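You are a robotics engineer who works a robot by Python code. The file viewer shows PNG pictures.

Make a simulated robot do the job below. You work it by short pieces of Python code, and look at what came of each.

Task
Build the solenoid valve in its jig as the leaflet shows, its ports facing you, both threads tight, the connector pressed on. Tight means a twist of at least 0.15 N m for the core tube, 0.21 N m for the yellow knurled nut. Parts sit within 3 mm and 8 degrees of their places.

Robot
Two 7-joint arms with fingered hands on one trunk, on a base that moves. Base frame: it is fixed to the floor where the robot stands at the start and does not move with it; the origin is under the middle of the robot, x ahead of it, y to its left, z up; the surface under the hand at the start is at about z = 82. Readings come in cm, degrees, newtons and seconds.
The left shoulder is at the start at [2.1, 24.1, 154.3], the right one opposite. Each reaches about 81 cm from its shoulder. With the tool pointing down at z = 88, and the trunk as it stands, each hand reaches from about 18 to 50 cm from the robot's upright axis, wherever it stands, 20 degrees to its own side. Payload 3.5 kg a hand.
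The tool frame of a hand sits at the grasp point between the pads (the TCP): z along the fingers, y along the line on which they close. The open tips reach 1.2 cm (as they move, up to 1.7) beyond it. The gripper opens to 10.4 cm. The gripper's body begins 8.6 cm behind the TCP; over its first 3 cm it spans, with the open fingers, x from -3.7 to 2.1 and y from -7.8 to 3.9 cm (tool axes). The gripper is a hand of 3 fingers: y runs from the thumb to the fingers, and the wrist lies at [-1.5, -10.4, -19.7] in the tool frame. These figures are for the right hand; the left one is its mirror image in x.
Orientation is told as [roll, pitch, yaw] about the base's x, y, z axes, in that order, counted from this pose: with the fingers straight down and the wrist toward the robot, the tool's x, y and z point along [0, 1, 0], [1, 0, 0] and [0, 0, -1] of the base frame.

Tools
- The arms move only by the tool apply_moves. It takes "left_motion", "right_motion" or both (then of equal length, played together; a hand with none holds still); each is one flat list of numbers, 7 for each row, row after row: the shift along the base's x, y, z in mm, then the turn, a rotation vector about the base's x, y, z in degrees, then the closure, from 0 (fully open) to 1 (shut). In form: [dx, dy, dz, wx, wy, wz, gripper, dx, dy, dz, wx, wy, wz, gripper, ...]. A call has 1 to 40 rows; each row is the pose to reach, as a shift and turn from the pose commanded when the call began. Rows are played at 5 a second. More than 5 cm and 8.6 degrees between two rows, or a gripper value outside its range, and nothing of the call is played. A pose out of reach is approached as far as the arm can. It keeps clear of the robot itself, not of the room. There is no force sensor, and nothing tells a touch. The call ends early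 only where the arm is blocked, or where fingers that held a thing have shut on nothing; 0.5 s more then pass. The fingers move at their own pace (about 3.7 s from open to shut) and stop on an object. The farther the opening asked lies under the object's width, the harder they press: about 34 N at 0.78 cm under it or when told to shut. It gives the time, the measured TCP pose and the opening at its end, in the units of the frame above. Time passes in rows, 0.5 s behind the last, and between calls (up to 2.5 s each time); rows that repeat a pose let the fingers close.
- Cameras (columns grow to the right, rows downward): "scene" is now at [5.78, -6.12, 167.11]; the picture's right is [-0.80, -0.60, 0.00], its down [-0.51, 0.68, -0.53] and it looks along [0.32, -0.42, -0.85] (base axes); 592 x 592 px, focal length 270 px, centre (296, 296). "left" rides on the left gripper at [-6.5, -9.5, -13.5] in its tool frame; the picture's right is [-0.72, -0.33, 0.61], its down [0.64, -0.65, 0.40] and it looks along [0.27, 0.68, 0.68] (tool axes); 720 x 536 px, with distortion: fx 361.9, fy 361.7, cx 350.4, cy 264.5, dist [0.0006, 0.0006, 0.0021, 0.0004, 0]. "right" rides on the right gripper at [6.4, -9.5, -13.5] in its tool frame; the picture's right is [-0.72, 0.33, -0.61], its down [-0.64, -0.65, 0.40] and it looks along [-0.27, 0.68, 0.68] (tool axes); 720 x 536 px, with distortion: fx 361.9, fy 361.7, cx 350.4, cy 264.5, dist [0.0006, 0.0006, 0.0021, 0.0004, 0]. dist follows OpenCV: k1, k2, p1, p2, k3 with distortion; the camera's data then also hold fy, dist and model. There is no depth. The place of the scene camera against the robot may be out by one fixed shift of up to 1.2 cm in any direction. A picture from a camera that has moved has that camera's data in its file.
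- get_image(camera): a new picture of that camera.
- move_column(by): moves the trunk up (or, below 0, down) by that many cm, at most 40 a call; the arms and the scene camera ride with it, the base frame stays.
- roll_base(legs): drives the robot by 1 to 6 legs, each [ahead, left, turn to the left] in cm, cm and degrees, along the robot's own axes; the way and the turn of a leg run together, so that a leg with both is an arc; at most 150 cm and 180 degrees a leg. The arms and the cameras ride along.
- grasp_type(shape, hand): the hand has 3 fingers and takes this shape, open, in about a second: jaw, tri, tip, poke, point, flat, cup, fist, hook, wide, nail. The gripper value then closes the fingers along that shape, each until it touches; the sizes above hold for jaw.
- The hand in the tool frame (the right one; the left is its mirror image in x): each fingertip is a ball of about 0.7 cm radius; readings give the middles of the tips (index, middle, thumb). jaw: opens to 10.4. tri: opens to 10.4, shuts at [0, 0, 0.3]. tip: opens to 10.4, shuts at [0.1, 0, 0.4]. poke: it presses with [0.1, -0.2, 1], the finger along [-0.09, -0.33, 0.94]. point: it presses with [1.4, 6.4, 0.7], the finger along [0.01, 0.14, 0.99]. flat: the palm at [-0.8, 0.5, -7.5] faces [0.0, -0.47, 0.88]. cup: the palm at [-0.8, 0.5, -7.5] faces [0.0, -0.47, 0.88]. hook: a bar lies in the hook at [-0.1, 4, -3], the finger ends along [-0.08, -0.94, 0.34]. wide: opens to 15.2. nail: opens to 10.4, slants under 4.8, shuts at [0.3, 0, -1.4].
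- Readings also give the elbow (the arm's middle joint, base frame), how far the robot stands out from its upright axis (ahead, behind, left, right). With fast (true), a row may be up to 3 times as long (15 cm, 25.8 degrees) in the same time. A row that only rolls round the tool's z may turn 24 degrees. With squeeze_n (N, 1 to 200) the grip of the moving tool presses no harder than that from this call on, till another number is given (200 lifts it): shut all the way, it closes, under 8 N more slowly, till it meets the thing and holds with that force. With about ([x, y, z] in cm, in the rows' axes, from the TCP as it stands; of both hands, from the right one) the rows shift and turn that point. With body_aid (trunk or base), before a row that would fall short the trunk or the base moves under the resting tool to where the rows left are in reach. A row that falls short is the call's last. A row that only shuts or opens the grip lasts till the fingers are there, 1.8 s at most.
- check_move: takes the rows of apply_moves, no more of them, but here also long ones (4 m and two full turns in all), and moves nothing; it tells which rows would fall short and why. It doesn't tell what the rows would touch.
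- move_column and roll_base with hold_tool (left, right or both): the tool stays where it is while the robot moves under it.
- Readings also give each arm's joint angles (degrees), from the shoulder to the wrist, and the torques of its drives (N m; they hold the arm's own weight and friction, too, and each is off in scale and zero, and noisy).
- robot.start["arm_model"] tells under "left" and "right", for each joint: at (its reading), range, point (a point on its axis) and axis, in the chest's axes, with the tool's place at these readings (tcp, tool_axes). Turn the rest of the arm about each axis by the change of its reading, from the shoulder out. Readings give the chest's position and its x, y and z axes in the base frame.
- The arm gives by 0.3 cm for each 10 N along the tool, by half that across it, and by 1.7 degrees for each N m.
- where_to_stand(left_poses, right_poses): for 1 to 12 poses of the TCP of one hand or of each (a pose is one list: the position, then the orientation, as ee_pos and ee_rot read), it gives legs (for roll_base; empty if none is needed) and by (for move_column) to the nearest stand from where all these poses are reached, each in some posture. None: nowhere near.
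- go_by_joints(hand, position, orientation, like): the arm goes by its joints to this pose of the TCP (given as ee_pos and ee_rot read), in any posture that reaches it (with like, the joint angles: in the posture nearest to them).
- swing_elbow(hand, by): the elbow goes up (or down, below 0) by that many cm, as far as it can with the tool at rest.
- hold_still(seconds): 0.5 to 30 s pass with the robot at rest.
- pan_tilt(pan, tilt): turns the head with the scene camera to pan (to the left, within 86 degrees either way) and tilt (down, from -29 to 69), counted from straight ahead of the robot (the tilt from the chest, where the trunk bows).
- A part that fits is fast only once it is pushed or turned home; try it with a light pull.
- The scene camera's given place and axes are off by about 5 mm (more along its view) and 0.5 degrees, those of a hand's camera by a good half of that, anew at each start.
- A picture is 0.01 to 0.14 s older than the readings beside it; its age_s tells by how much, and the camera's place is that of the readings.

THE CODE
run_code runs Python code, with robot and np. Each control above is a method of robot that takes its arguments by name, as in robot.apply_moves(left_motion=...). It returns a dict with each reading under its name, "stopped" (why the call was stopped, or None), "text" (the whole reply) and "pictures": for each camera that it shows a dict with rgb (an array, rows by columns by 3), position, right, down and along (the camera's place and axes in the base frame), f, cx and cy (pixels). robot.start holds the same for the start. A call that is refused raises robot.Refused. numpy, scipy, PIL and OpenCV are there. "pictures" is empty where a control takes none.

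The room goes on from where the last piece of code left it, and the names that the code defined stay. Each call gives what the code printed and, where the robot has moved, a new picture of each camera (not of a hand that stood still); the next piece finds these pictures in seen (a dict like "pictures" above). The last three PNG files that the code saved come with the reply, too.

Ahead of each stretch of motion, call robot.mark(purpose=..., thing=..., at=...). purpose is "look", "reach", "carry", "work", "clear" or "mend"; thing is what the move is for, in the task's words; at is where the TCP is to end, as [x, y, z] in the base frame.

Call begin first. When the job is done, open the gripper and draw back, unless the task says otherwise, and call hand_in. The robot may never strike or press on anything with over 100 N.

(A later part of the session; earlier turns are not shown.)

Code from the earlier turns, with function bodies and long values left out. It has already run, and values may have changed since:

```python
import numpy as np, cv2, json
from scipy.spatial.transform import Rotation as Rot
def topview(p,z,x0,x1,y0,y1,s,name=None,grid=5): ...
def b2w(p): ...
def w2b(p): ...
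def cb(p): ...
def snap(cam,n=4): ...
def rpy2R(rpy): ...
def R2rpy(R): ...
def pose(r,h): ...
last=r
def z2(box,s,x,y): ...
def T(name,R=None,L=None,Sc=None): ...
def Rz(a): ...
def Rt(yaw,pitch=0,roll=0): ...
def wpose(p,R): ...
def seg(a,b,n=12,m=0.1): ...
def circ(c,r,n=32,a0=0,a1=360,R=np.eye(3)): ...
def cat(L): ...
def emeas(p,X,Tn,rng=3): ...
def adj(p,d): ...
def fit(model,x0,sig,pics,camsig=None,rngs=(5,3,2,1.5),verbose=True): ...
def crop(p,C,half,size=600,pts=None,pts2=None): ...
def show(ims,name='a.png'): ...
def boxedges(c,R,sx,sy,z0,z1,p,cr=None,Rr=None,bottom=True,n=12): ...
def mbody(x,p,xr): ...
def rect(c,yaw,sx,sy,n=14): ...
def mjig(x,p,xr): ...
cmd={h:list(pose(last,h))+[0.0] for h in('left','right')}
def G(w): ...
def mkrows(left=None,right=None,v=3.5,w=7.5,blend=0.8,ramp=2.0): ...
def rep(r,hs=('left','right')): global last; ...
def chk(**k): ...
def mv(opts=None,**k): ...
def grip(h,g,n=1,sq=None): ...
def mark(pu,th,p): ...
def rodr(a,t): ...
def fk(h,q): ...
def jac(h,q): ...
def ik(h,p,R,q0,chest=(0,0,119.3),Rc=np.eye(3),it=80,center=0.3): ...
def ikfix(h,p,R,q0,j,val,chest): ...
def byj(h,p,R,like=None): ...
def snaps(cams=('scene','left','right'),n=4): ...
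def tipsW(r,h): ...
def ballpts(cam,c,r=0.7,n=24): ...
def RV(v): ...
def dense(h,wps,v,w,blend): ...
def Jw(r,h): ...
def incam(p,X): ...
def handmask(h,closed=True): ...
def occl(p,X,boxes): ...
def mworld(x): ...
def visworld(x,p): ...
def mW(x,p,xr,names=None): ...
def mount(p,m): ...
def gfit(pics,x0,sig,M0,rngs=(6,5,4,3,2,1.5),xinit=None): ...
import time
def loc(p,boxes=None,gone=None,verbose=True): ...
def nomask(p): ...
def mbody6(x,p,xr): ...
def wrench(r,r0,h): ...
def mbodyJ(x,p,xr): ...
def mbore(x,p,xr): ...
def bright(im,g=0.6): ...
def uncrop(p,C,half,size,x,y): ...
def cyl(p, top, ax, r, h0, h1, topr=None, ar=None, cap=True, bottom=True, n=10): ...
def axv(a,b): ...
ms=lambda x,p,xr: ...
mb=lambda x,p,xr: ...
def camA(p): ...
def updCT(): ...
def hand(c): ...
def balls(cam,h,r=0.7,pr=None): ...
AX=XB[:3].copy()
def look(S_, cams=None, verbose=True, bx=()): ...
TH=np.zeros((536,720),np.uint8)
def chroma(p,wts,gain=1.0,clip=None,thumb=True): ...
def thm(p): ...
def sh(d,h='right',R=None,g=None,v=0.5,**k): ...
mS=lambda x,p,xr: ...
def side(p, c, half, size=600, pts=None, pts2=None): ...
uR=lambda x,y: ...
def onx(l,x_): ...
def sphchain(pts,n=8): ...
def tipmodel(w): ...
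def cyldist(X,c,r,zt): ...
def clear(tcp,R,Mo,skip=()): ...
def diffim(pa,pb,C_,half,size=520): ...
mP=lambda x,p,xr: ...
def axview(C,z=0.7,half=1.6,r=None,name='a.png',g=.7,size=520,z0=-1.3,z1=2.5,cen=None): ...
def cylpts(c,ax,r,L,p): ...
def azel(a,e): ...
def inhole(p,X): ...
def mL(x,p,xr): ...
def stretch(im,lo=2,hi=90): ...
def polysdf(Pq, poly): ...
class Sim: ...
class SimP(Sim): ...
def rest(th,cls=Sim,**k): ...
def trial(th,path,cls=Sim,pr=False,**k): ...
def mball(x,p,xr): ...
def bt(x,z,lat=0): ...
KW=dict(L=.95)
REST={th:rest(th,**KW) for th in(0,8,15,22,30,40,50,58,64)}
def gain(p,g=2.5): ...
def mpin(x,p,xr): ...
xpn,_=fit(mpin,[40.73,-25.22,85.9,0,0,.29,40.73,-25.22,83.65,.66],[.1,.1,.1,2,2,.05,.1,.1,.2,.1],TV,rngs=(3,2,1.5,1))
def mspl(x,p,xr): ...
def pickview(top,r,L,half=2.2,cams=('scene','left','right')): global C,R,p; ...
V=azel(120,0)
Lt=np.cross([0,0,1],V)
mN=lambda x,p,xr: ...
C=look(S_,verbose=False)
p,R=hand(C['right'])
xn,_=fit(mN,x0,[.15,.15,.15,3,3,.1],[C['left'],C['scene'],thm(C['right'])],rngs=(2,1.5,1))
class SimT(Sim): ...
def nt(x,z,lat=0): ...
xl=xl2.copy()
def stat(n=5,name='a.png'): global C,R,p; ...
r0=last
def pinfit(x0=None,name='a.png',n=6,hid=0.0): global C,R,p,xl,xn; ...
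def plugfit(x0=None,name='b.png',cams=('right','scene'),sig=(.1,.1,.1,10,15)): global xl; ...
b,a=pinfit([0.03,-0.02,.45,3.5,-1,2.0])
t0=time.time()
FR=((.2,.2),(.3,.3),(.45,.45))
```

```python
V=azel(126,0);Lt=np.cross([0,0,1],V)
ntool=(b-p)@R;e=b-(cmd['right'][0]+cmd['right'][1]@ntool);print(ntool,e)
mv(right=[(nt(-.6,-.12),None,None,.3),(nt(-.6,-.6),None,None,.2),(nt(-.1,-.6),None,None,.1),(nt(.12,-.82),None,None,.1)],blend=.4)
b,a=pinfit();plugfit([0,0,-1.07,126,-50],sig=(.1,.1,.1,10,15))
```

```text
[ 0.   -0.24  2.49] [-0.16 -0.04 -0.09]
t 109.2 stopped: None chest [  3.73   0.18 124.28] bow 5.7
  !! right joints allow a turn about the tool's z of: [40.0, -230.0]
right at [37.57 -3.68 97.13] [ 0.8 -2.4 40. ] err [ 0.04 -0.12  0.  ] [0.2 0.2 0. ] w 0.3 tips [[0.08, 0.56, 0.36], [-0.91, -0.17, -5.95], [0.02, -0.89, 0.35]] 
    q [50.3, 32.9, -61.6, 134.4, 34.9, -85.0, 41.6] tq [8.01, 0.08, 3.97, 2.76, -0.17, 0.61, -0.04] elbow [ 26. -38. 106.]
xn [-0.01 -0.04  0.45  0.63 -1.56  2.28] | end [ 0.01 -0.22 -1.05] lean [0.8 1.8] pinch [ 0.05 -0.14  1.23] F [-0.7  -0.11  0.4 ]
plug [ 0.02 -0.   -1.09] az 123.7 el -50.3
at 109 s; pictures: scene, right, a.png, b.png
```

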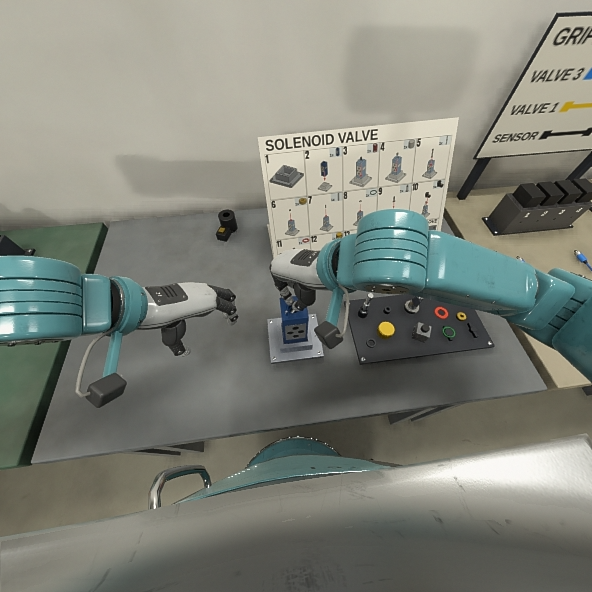

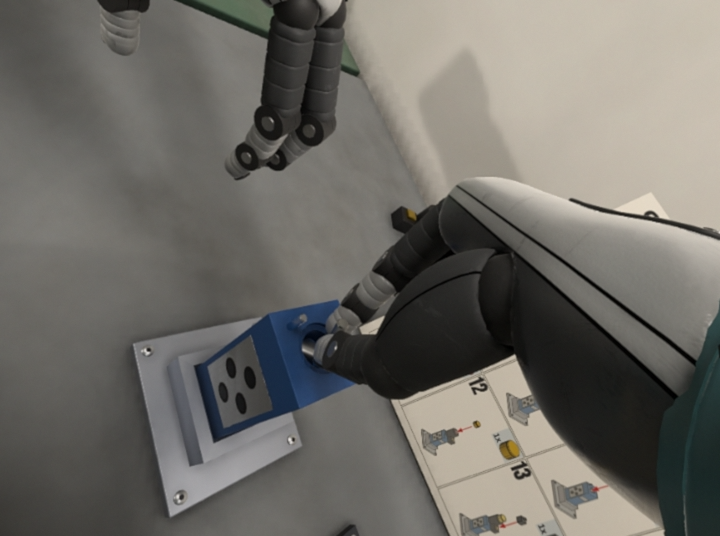

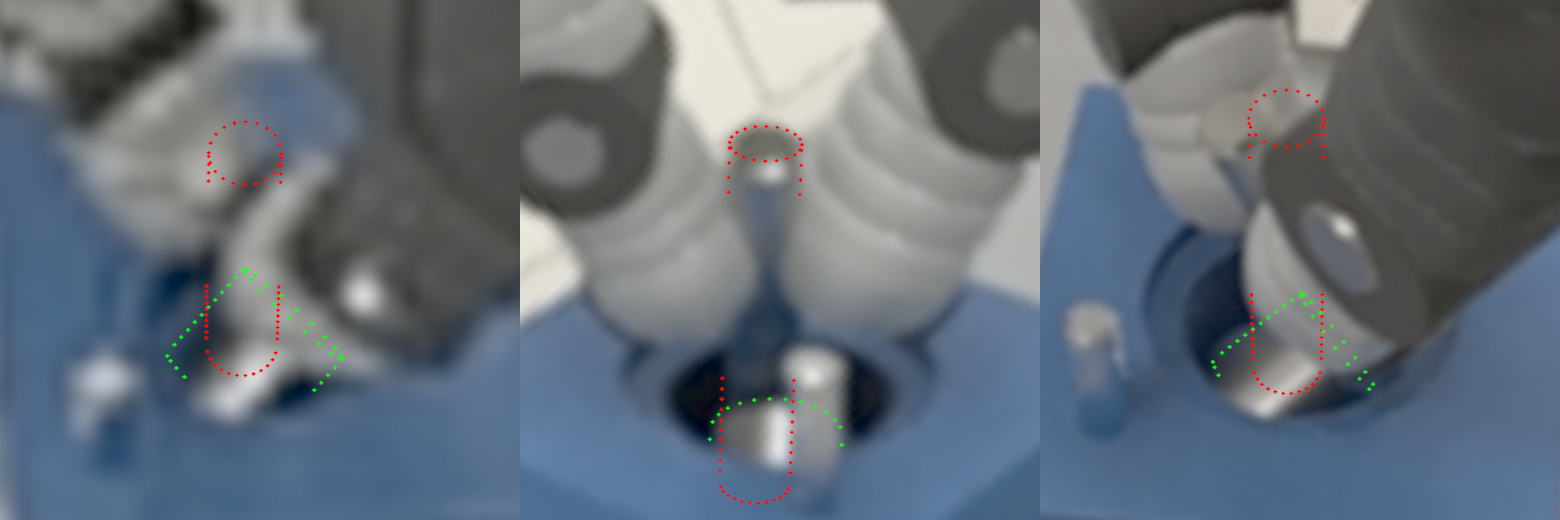

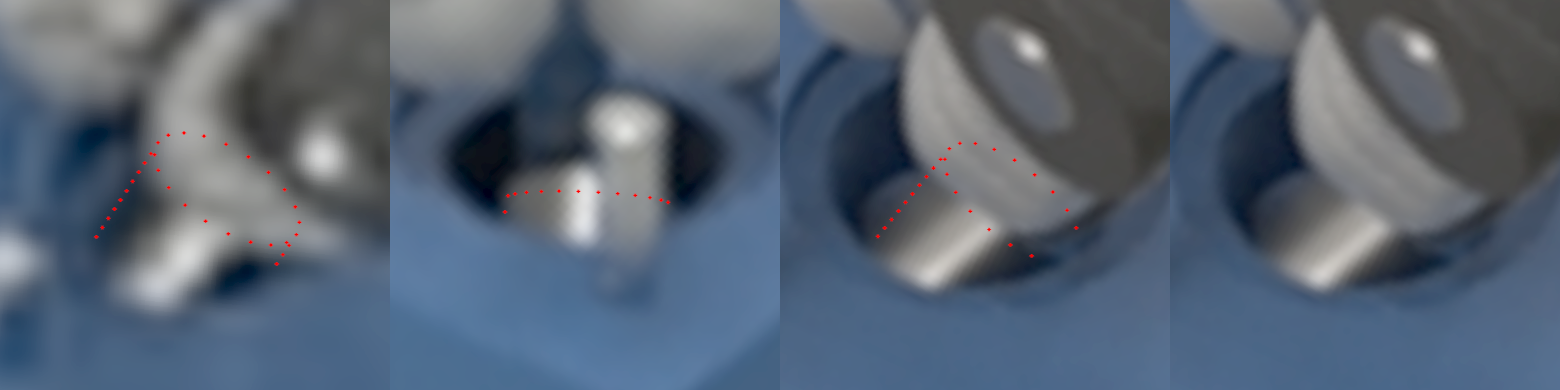

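```python
plugfit([0,0,-1.07,126,-33],sig=(.05,.05,.05,10,10))
b,a=pinfit([0.03,-0.05,.45,1,-20,2.05])
class SimS(SimT):
    kx=.9
    def step(s,tg):
        tg=np.array(tg,float);dx=np.clip(tg[0]-s.q[3],-1.2,1.2);s.beta=np.degrees(np.arcsin(dx/2.05));rise=2.05*(1-np.cos(np.radians(s.beta)))
        Fz=s.k*(tg[1]+rise-s.q[4]);Fx=s.kx*dx+min(Fz,0)*np.tan(np.radians(s.beta))
        Sim.step(s,np.array([s.q[3]+Fx/s.k,tg[1]+rise]));s.tg=tg
def trial2(th,path,pr=False,**k):
    s=SimS(**k);s.q[:3]=REST[th];s.settle(15);s.put([path[0][0],-.3])
    for tg in path:
        s.go(tg,.004,pr)
        if s.q[1]<-1.75:return 'IN'
    s.put([0,2]);s.settle(130)
    return 'IN' if s.q[1]<-1.6 else '%d'%round(np.degrees(s.q[2]))+('*' if s.q[1]>-.95 else '')
REST[34]=rest(34,**KW);t0=time.time();FR=((.2,.2),(.35,.35),(.6,.6))
print([trial2(26,[(-.6,-.6),(-.1,-.6),(.12,-.82)],mu=a,muf=b,**KW) for a,b in FR])
for path in ([(-.6,-.7),(-.15,-.7),(-.15,-.15)],[(-.6,-.7),(.1,-.7),(.1,-.15)],[(-.6,-.7),(-.2,-.7),(.3,-.3),(.3,-.1)],[(-.6,-.48),(.4,-.48)],[(-.6,-.7),(-.2,-.7),(.1,-.45),(.6,-.6)]):
    print(path,[trial2(34,path,mu=a,muf=b,**KW) for a,b in FR],[trial2(34,path,mu=a,muf=b,L=.96,pc=.015) for a,b in FR])
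print(time.time()-t0)
```

```text
plug [ 0.03 -0.08 -1.03] az 120.3 el -41.6
xn [  0.13  -0.03   0.45   1.33 -13.87   2.11] | end [-0.3  -0.21 -0.82] lean [13.1  1.9] pinch [ 0.18 -0.14  1.23] F [-0.7  -0.11  0.4 ]
['26', '26', '26']
[(-0.6, -0.7), (-0.15, -0.7), (-0.15, -0.15)] ['36', '34', '33'] ['36', '34', '34']
[(-0.6, -0.7), (0.1, -0.7), (0.1, -0.15)] ['38', '34', '35'] ['38', '40', '48']
[(-0.6, -0.7), (-0.2, -0.7), (0.3, -0.3), (0.3, -0.1)] ['40', '39', '41'] ['44', '48', '59']
[(-0.6, -0.48), (0.4, -0.48)] ['61', '39', '33'] ['48', '39', '45']
[(-0.6, -0.7), (-0.2, -0.7), (0.1, -0.45), (0.6, -0.6)] ['44', '44', '44'] ['48', '47', '53']
15.336568355560303
at 109 s; pictures: b.png, a.png
```

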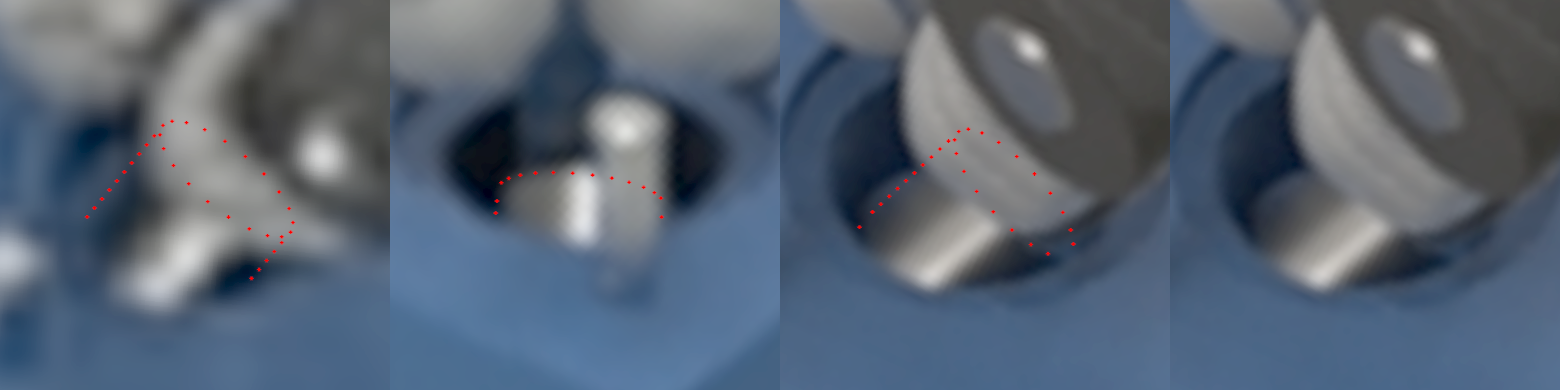

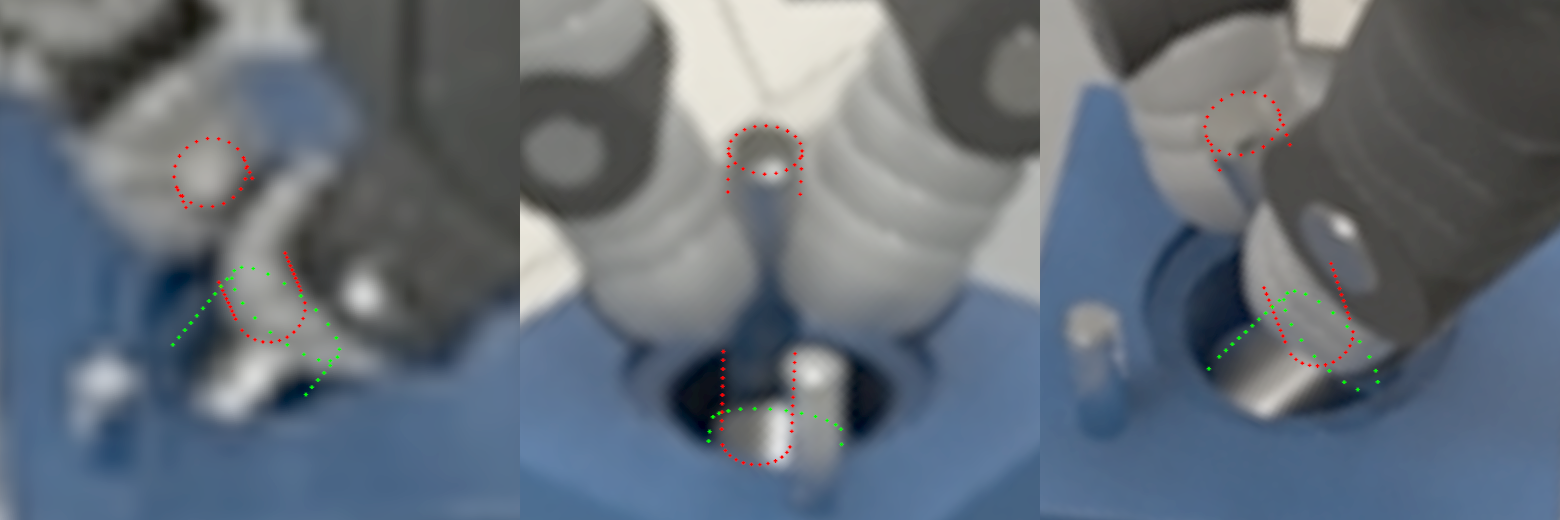

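```python
mv(right=[(nt(.05,-.5,.08),None,None,.06)])
b,a=pinfit([0.08,-0.05,.45,2,-8,2.05]);plugfit([0,0,-1.07,123,-48],sig=(.1,.1,.1,10,15))
```

```text
t 110.9 stopped: None chest [  3.73   0.18 124.28] bow 5.7
  !! right joints allow a turn about the tool's z of: [40.0, -230.0]
right at [37.37 -3.57 97.39] [ 0.8 -2.4 40. ] err [-0.14  0.1  -0.06] [0.2 0.2 0. ] w 0.3 tips [[0.08, 0.56, 0.36], [-0.91, -0.17, -5.95], [0.02, -0.89, 0.35]] 
    q [50.6, 32.8, -61.4, 134.7, 35.2, -85.4, 41.8] tq [8.51, -0.38, 4.27, 2.41, -0.2, 0.62, -0.07] elbow [ 26. -38. 106.]
xn [  0.07  -0.07   0.45   3.36 -12.3    2.07] | end [-0.28 -0.04 -0.54] lean [11.6 -0.3] pinch [ 0.14 -0.05  1.48] F [-0.65  0.47  0.9 ]
plug [-0.06  0.1  -1.1 ] az 122.9 el -46.5
at 111 s; pictures: scene, a.png, b.png
```

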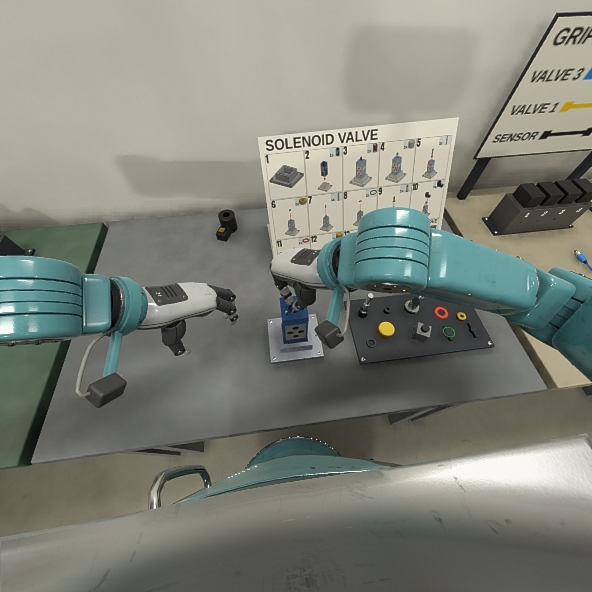

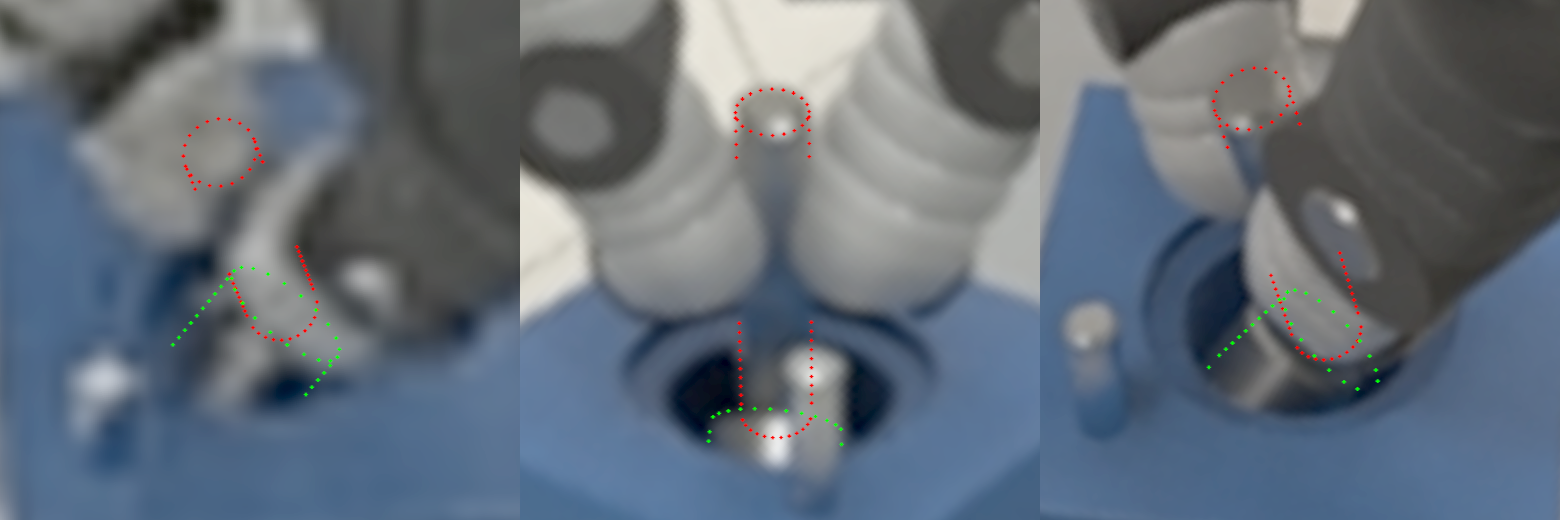

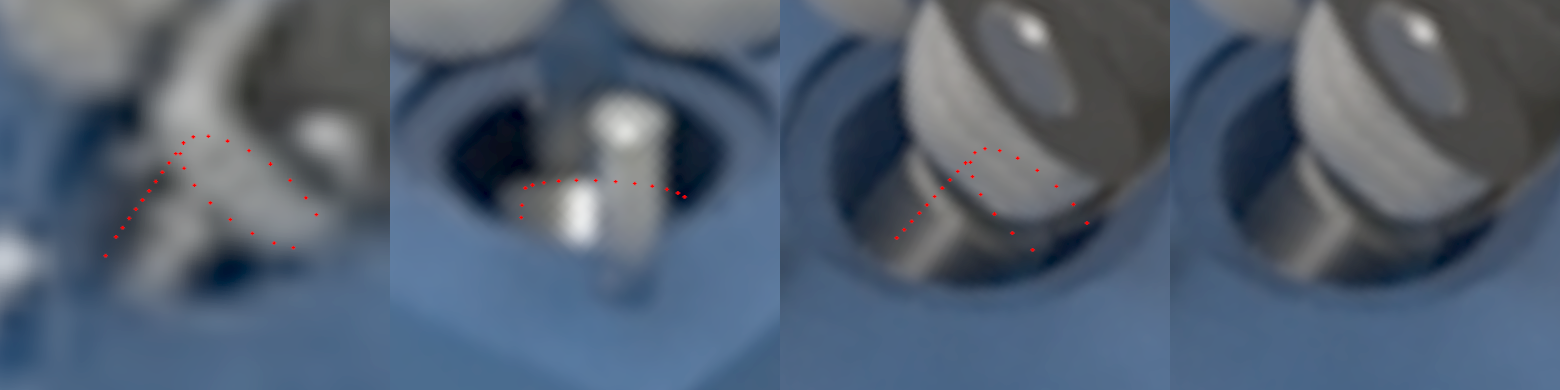

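```python
plugfit([0,0,-1.1,123,-58],sig=(.1,.1,.1,10,15))
REST[56]=rest(56,**KW);t0=time.time()
for path in ([(-.3,-.56),(.14,-.56),(.6,-.6)],[(-.3,-.56),(.14,-.56),(.45,-.6),(.45,-.9)],[(-.3,-.56),(.14,-.56),(.3,-.9),(.3,-.55),(.4,-1.),(.4,-.6)],[(-.3,-.56),(.14,-.56),(.4,-.4),(.45,-1.0)],[(-.3,-.56),(.14,-.56),(.6,-.9)]):
    print(path,[trial2(56,path,mu=a,muf=b,**KW) for a,b in FR],[trial2(56,path,mu=a,muf=b,L=.96,pc=.015) for a,b in FR])
print(time.time()-t0)
```

```text
plug [-0.07  0.1  -1.13] az 123.3 el -48.0
[(-0.3, -0.56), (0.14, -0.56), (0.6, -0.6)] ['IN', '54', '54'] ['IN', '56', '56']
[(-0.3, -0.56), (0.14, -0.56), (0.45, -0.6), (0.45, -0.9)] ['IN', '54', '54'] ['57', '56', '56']
[(-0.3, -0.56), (0.14, -0.56), (0.3, -0.9), (0.3, -0.55), (0.4, -1.0), (0.4, -0.6)] ['IN', '54', '54'] ['IN', '56', '56']
[(-0.3, -0.56), (0.14, -0.56), (0.4, -0.4), (0.45, -1.0)] ['60', 'IN', '54'] ['IN', 'IN', 'IN']
[(-0.3, -0.56), (0.14, -0.56), (0.6, -0.9)] ['54', '54', '54'] ['57', '56', '56']
15.733169078826904
at 111 s; pictures: b.png
```

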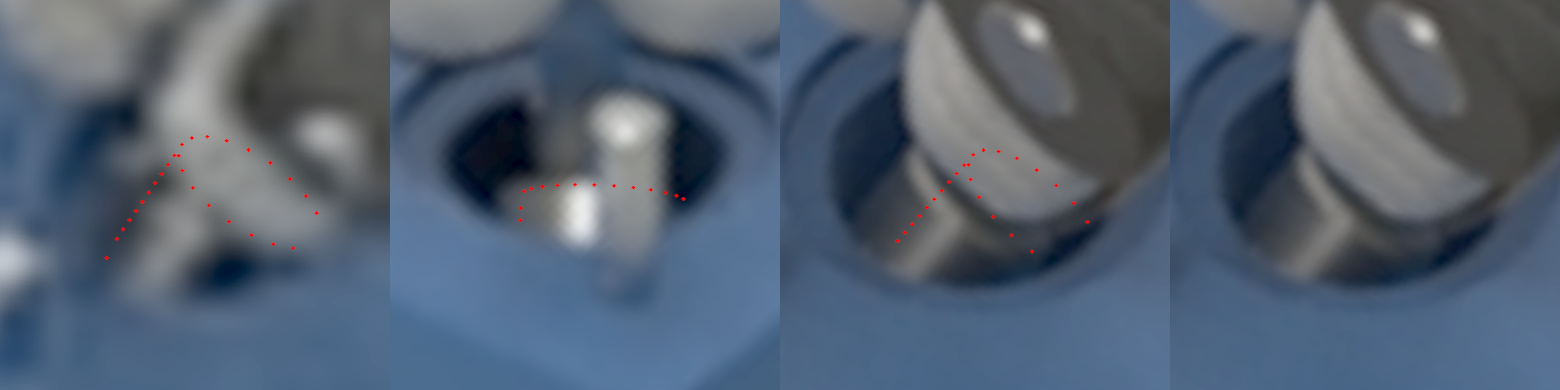

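```python
c_=C['right'];q=gain(c_,3);q['mask']=cv2.dilate(TH,np.ones((1,1),np.uint8))
m_=np.zeros((536,720),np.uint8);cv2.fillPoly(m_,[np.array([(312,352),(315,341),(322,334),(340,330),(350,338),(378,335),(400,420),(314,365)],np.int32)],1);q['mask']=m_;TH2=m_
ims=[]
for x_,el in((.1,-50),(.2,-58)):
    xx,_=fit(mL,np.r_[x_*V+[0,0,-1.05],124,el,.557,.95],[.1,.1,.1,8,8,.005,.01],[q,gain(C['left'],2)],rngs=(1.5,1.5,1),verbose=False);print(xx[:3]@np.stack([V,Lt,[0,0,1]],1),xx[3:5])
    ims.append(bright(side(c_,AX+[0,0,-.5],1.3,520,mL(xx,c_,xx)[0]),.5))
show(ims+[stretch(side(c_,AX+[0,0,-.5],1.3,520),1,97)])
```

```text
[ 0.05  0.   -0.99] [124.46 -54.89]
[ 0.13  0.   -1.1 ] [130.45 -58.74]
at 111 s; pictures: a.png
```

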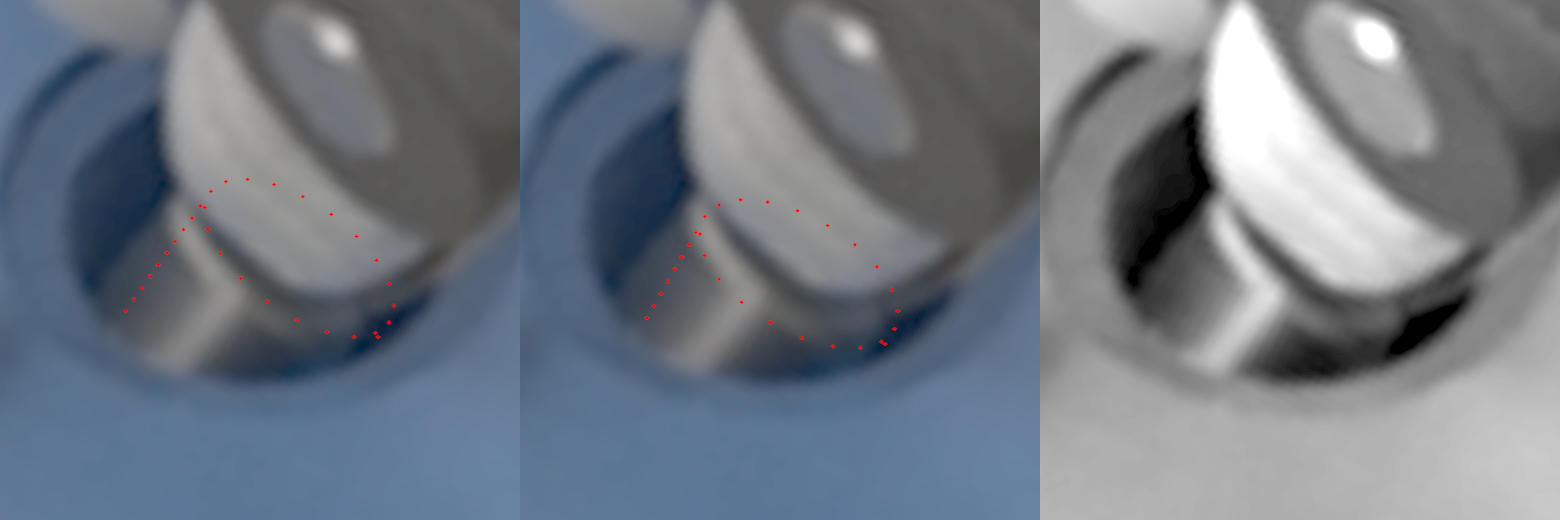

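```python
mv(right=[(nt(.3,-.33,.03),None,None,.06),(nt(.4,-.15,.0),None,None,.08)],blend=.3)
b,a=pinfit([0.07,-0.05,.45,4,-3,2.05])
def plugfit2(x_,z_,el,az=125):
    c_=C['right'];q=gain(c_,3);q['mask']=TH2
    xx,_=fit(mL,np.r_[x_*V+[0,0,z_],az,el,.557,.95],[.1,.1,.1,8,8,.005,.01],[q,gain(C['left'],2)],rngs=(1.5,1.5,1),verbose=False);print('plug',xx[:3]@np.stack([V,Lt,[0,0,1]],1),xx[3:5])
    show([bright(side(C[k],AX+[0,0,-.5],1.3,390,mL(xx,C[k],xx)[0] if o else None),.5) for k,o in(('scene',0),('left',1),('right',1),('right',0))],'b.png');return xx
xl=plugfit2(-.05,-1.15,-57)
```

```text
t 113.2 stopped: None chest [  3.73   0.18 124.28] bow 5.7
  !! right joints allow a turn about the tool's z of: [40.0, -230.0]
right at [37.38 -3.38 97.83] [ 0.8 -2.4 40. ] err [ 0.01 -0.05  0.03] [0.2 0.2 0. ] w 0.3 tips [[0.08, 0.56, 0.36], [-0.91, -0.17, -5.95], [0.12, -1.02, 0.3]] 
    q [51.1, 32.2, -61.3, 134.8, 35.5, -86.3, 42.1] tq [8.48, 0.13, 4.61, 2.29, -0.3, 0.69, -0.16] elbow [ 26. -38. 106.]
xn [ 0.02 -0.08  0.45  3.99 -8.71  2.02] | end [ 0.07 -0.07 -0.16] lean [ 8.1 -1.1] pinch [ 0.36 -0.11  1.84] F [-0.21  0.9   0.8 ]
plug [-0.04  0.02 -1.18] [122.15 -60.99]
at 113 s; pictures: scene, right, a.png, b.png
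```

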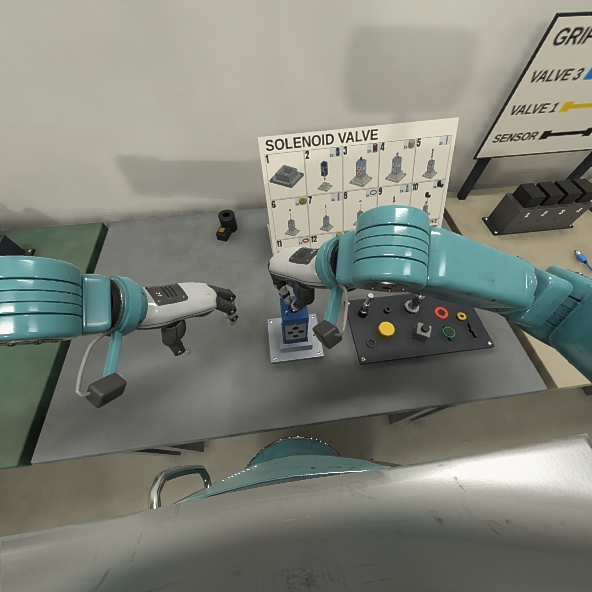

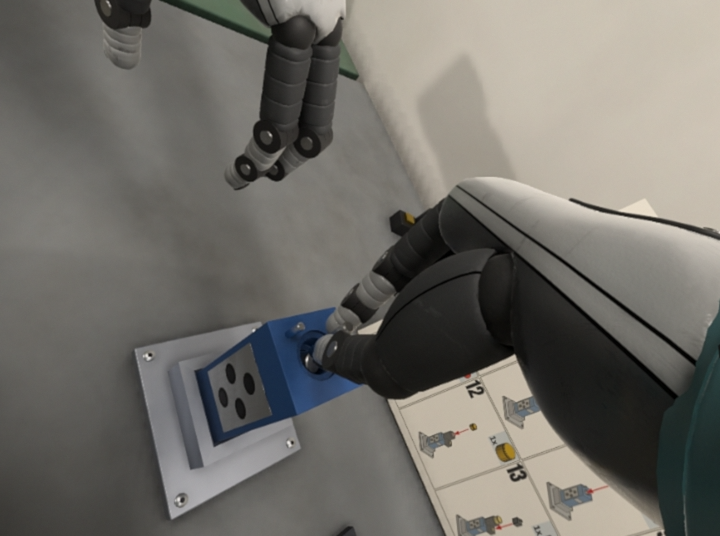

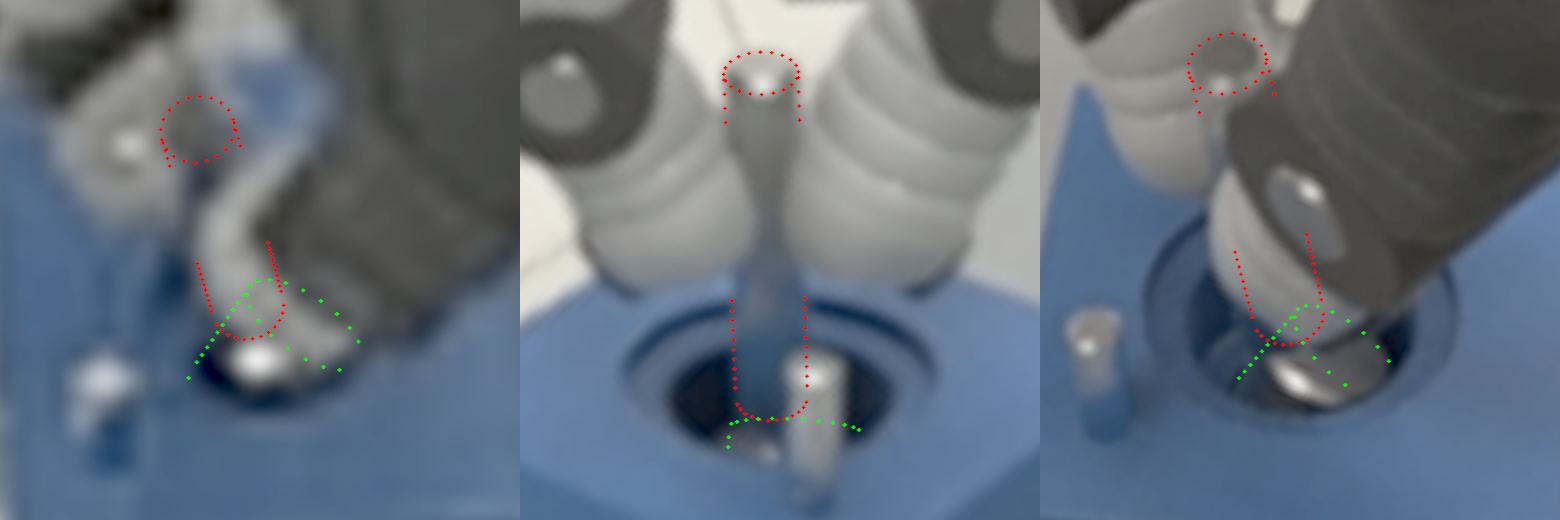

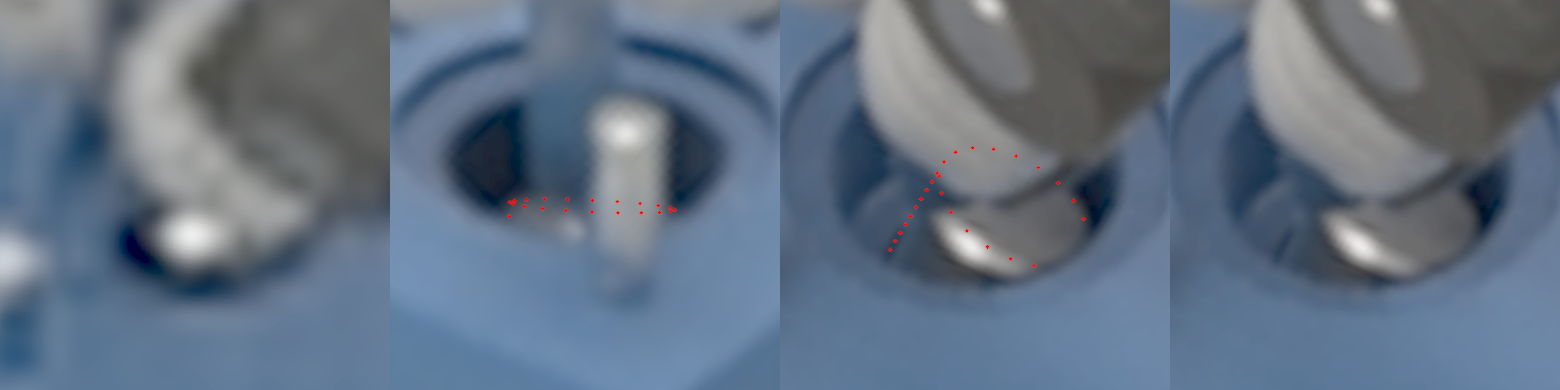

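```python
ntool=(b+0.05*V-p)@R;e=b+0.05*V-(cmd['right'][0]+cmd['right'][1]@ntool);Rn=RV(-8*Lt)@cmd['right'][1]
mv(right=[(nt(.28,-.3),Rn,None,.15),(nt(.36,-.85),None,None,.1)],blend=.3)
b,a=pinfit();xl=plugfit2(-.05,-1.3,-75)
```

```text
t 115.3 stopped: None chest [  3.72   0.19 124.28] bow 5.7
  !! right joints allow a turn about the tool's z of: [50.0, -220.0]
right at [37.41 -3.52 97.33] [ 8.5 -2.9 39.6] err [ 0.03 -0.06  0.21] [-0.1  0.  -0. ] w 0.24 tips [[0.08, 0.56, 0.36], [-0.91, -0.17, -5.95], [0.0, -0.88, 0.16]] 
    q [47.4, 35.9, -57.2, 133.0, 41.3, -78.0, 40.8] tq [8.54, 0.71, 4.59, 2.44, -0.21, 0.71, -0.1] elbow [ 24. -40. 106.]
xn [ -0.12  -0.04   0.45   4.94 -15.02   2.  ] | end [-0.1  -0.05 -0.71] lean [ 6.7 -1.7] pinch [ 0.14 -0.11  1.27] F [-0.49  0.35  0.3 ]
plug [-0.07  0.01 -1.31] [124.66 -75.14]
at 115 s; pictures: scene, right, a.png, b.png
```

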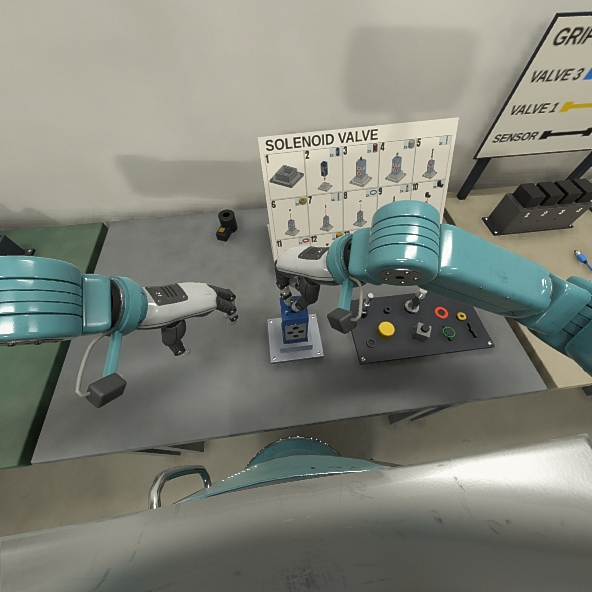

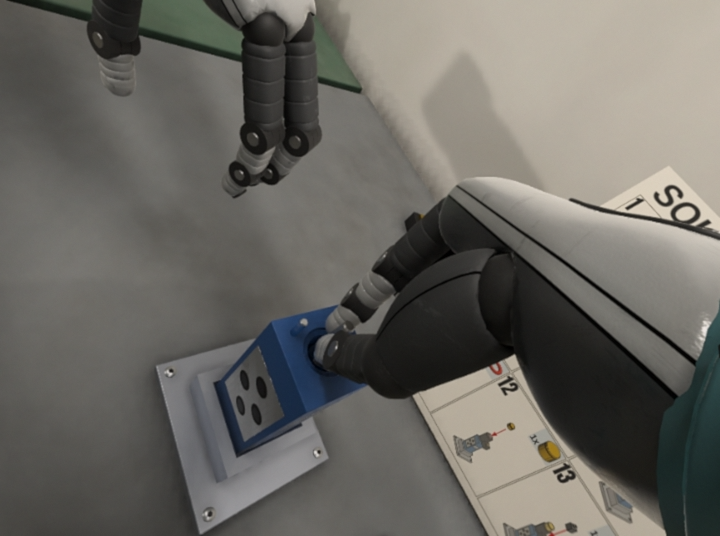

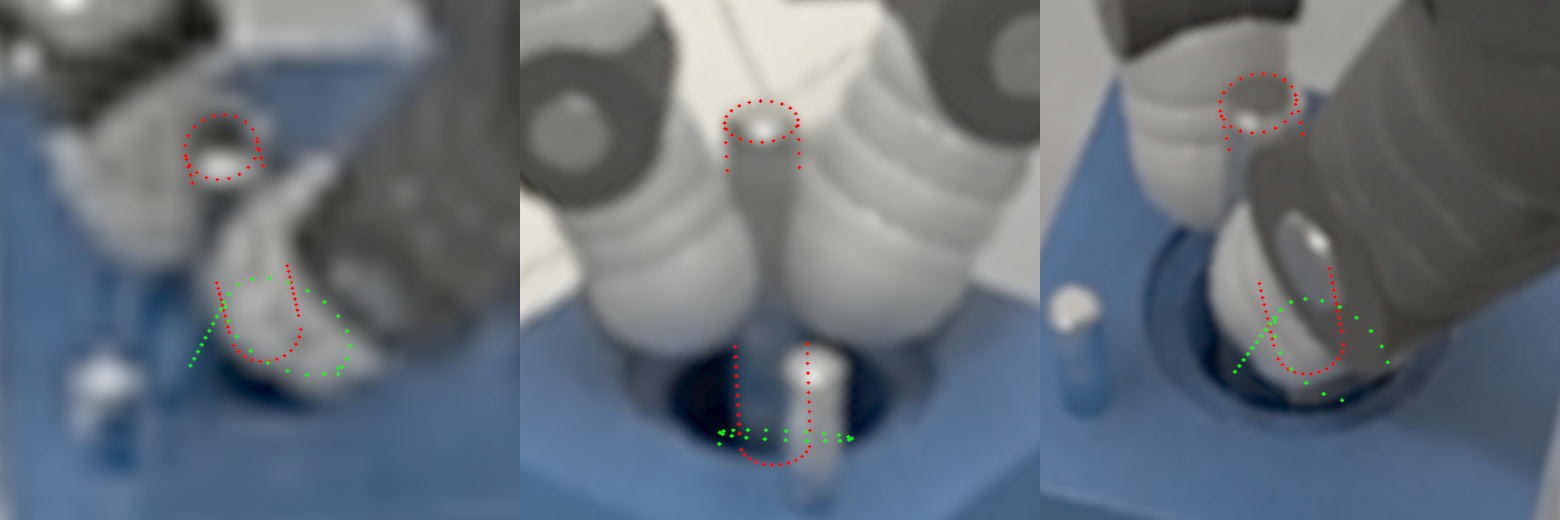

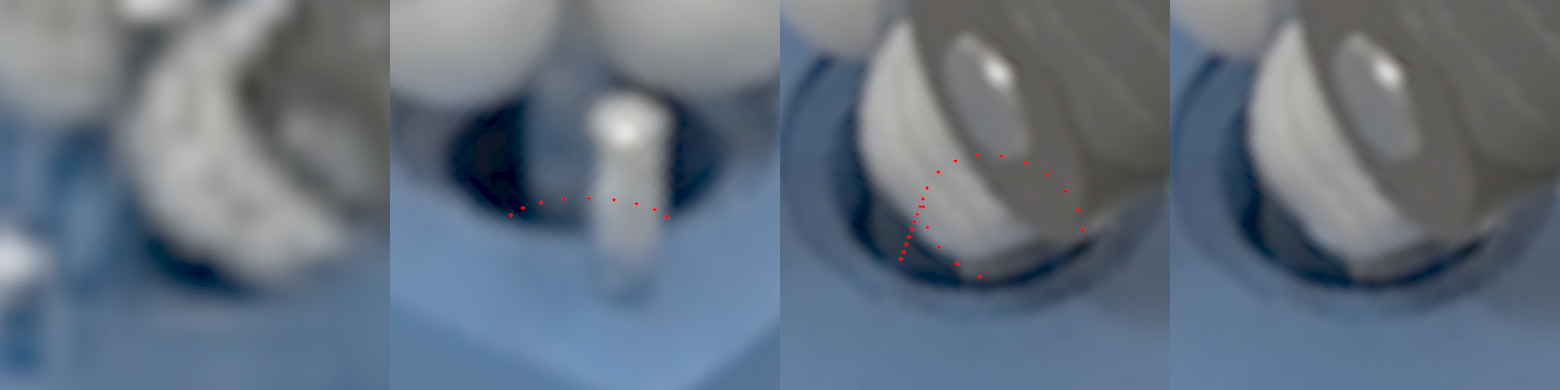

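```python
mv(right=[(nt(.3,.6),None,None,.6),(nt(-.3,1.6),RV(3*Lt)@Rn,None,.8)])
b,a=pinfit([0.02,-.08,.45,4,-8,2.02])
show([bright(side(C[k],AX+[0,0,-.5],1.5,520),.5) for k in C],'b.png')
```

```text
t 117.0 stopped: None chest [  3.73   0.2  124.28] bow 5.7
  !! right joints allow a turn about the tool's z of: [40.0, -220.0]
right at [37.68 -4.08 99.55] [ 5.4 -2.8 39.7] err [-0.08 -0.08 -0.02] [-0.1 -0.1 -0.1] w 0.24 tips [[0.08, 0.56, 0.36], [-0.91, -0.17, -5.95], [0.0, -0.88, 0.16]] 
    q [51.5, 34.7, -56.5, 134.8, 42.9, -83.5, 41.8] tq [9.23, 0.71, 4.99, 2.46, -0.18, 0.56, -0.08] elbow [ 26. -39. 107.]
xn [ 0.04 -0.04  0.45  5.28 -6.36  2.06] | end [-0.31 -0.02  1.59] lean [ 1.2 -2.5] pinch [-0.26 -0.11  3.64] F [ 0.03 -0.64 -0.5 ]
at 117 s; pictures: scene, right, a.png, b.png
```

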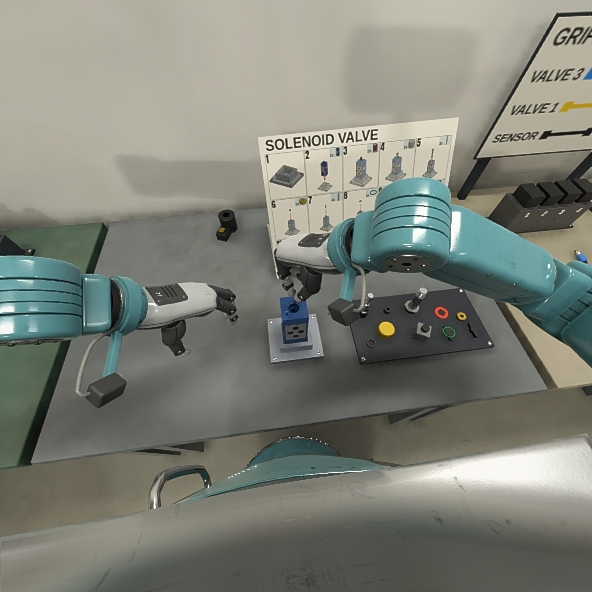

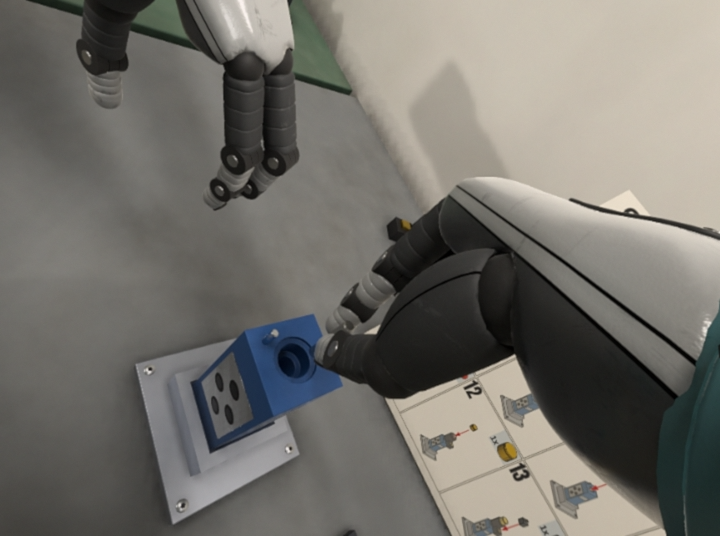

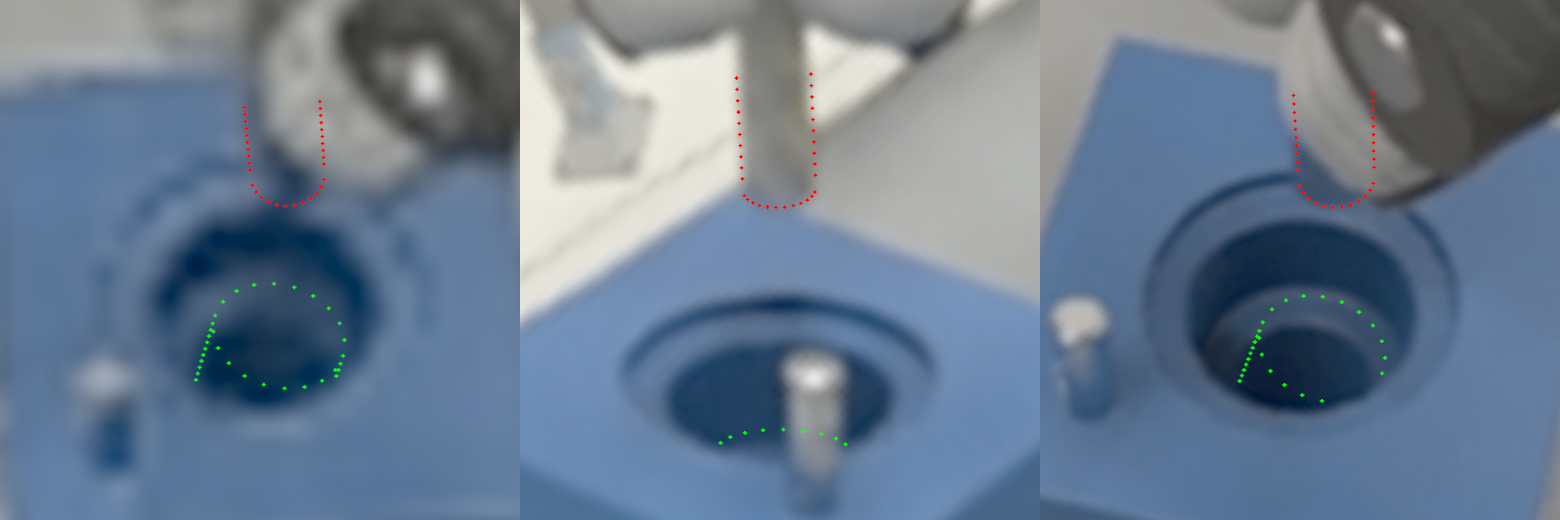

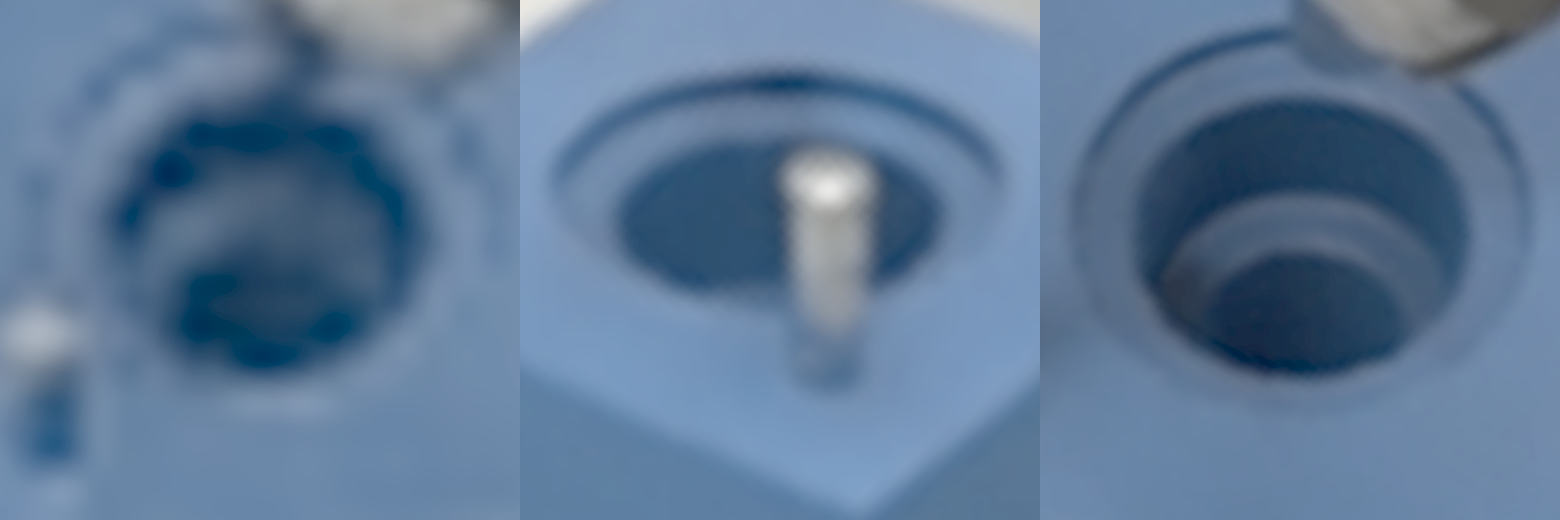

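```python
def upright(a): v=np.cross(a,[0,0,1.]);return Rot.from_rotvec(v/np.linalg.norm(v)*np.arcsin(np.linalg.norm(v))).as_matrix()
ntool=(b-p)@R;Rn=Rz(-10)@upright(a)@cmd['right'][1];HP=xpn[6:9].copy()
tg=HP+[0,0,.5]-Rn@ntool+[.12,.05,.05];p0=cmd['right'][0]
K=dict(right=[([38.5,-12,100.3],),([tg[0],tg[1]+.5,95.5],Rn),(tg+[0,0,4],None,None,2.5),(tg,None,None,1.3)],v=3);chk(**K)
mark('mend','pin, back to its holder',tg-[0,0,1.5]);mv(**K)
def pinat(T_,name='a.png'):
    b,a=pinfit(name='c.png');print('end-target',b-T_,'axis',np.degrees(a[:2]))
    show([bright(side(C[k],T_+[0,0,1],2.0,520,cyl(C[k],b+3.25*a,a,.3,0,3.25)[0],np.r_[seg(T_,T_+[0,0,3],14)[0],circ(T_,.71,20)[0]]),.5) for k in C],name);return b,a
b,a=pinat(HP)
```

```text
15 rows: every row is in reach
right fingertips at the last pose, as now bent (base frame): [[19.1, -59.5, 86.4], [18.0, -61.4, 92.5], [17.6, -59.8, 86.5]]
t 120.3 stopped: None chest [  3.79   0.26 124.25] bow 5.7
  !! right joints allow a turn about the tool's z of: [90.0, -10.0]
right at [ 40.85 -25.22  86.72] [ 6.7 -5.3 29.8] err [-0.05  0.06 -0.01] [0.1 0.1 0.1] w 0.4 tips [[0.21, 0.63, 0.4], [-0.91, -0.17, -5.95], [0.13, -0.99, 0.26]] 
    q [23.8, 71.5, -48.2, 119.9, 50.2, -33.2, 22.8] tq [6.27, 7.08, 4.9, 2.58, -0.03, 0.84, -0.04] elbow [ 11. -52. 113.]
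xn [ 0.05 -0.02  0.45  4.21 -4.72  2.14] | end [-19.28   9.85 -11.27] lean [-1.8  1.2] pinch [-19.34   9.89  -9.13] F [  1.08  -9.06 -12.  ]
end-target [-0.05  0.1   0.42] axis [ 0.09 -2.1 ]
at 120 s; pictures: scene, right, c.png, a.png
```

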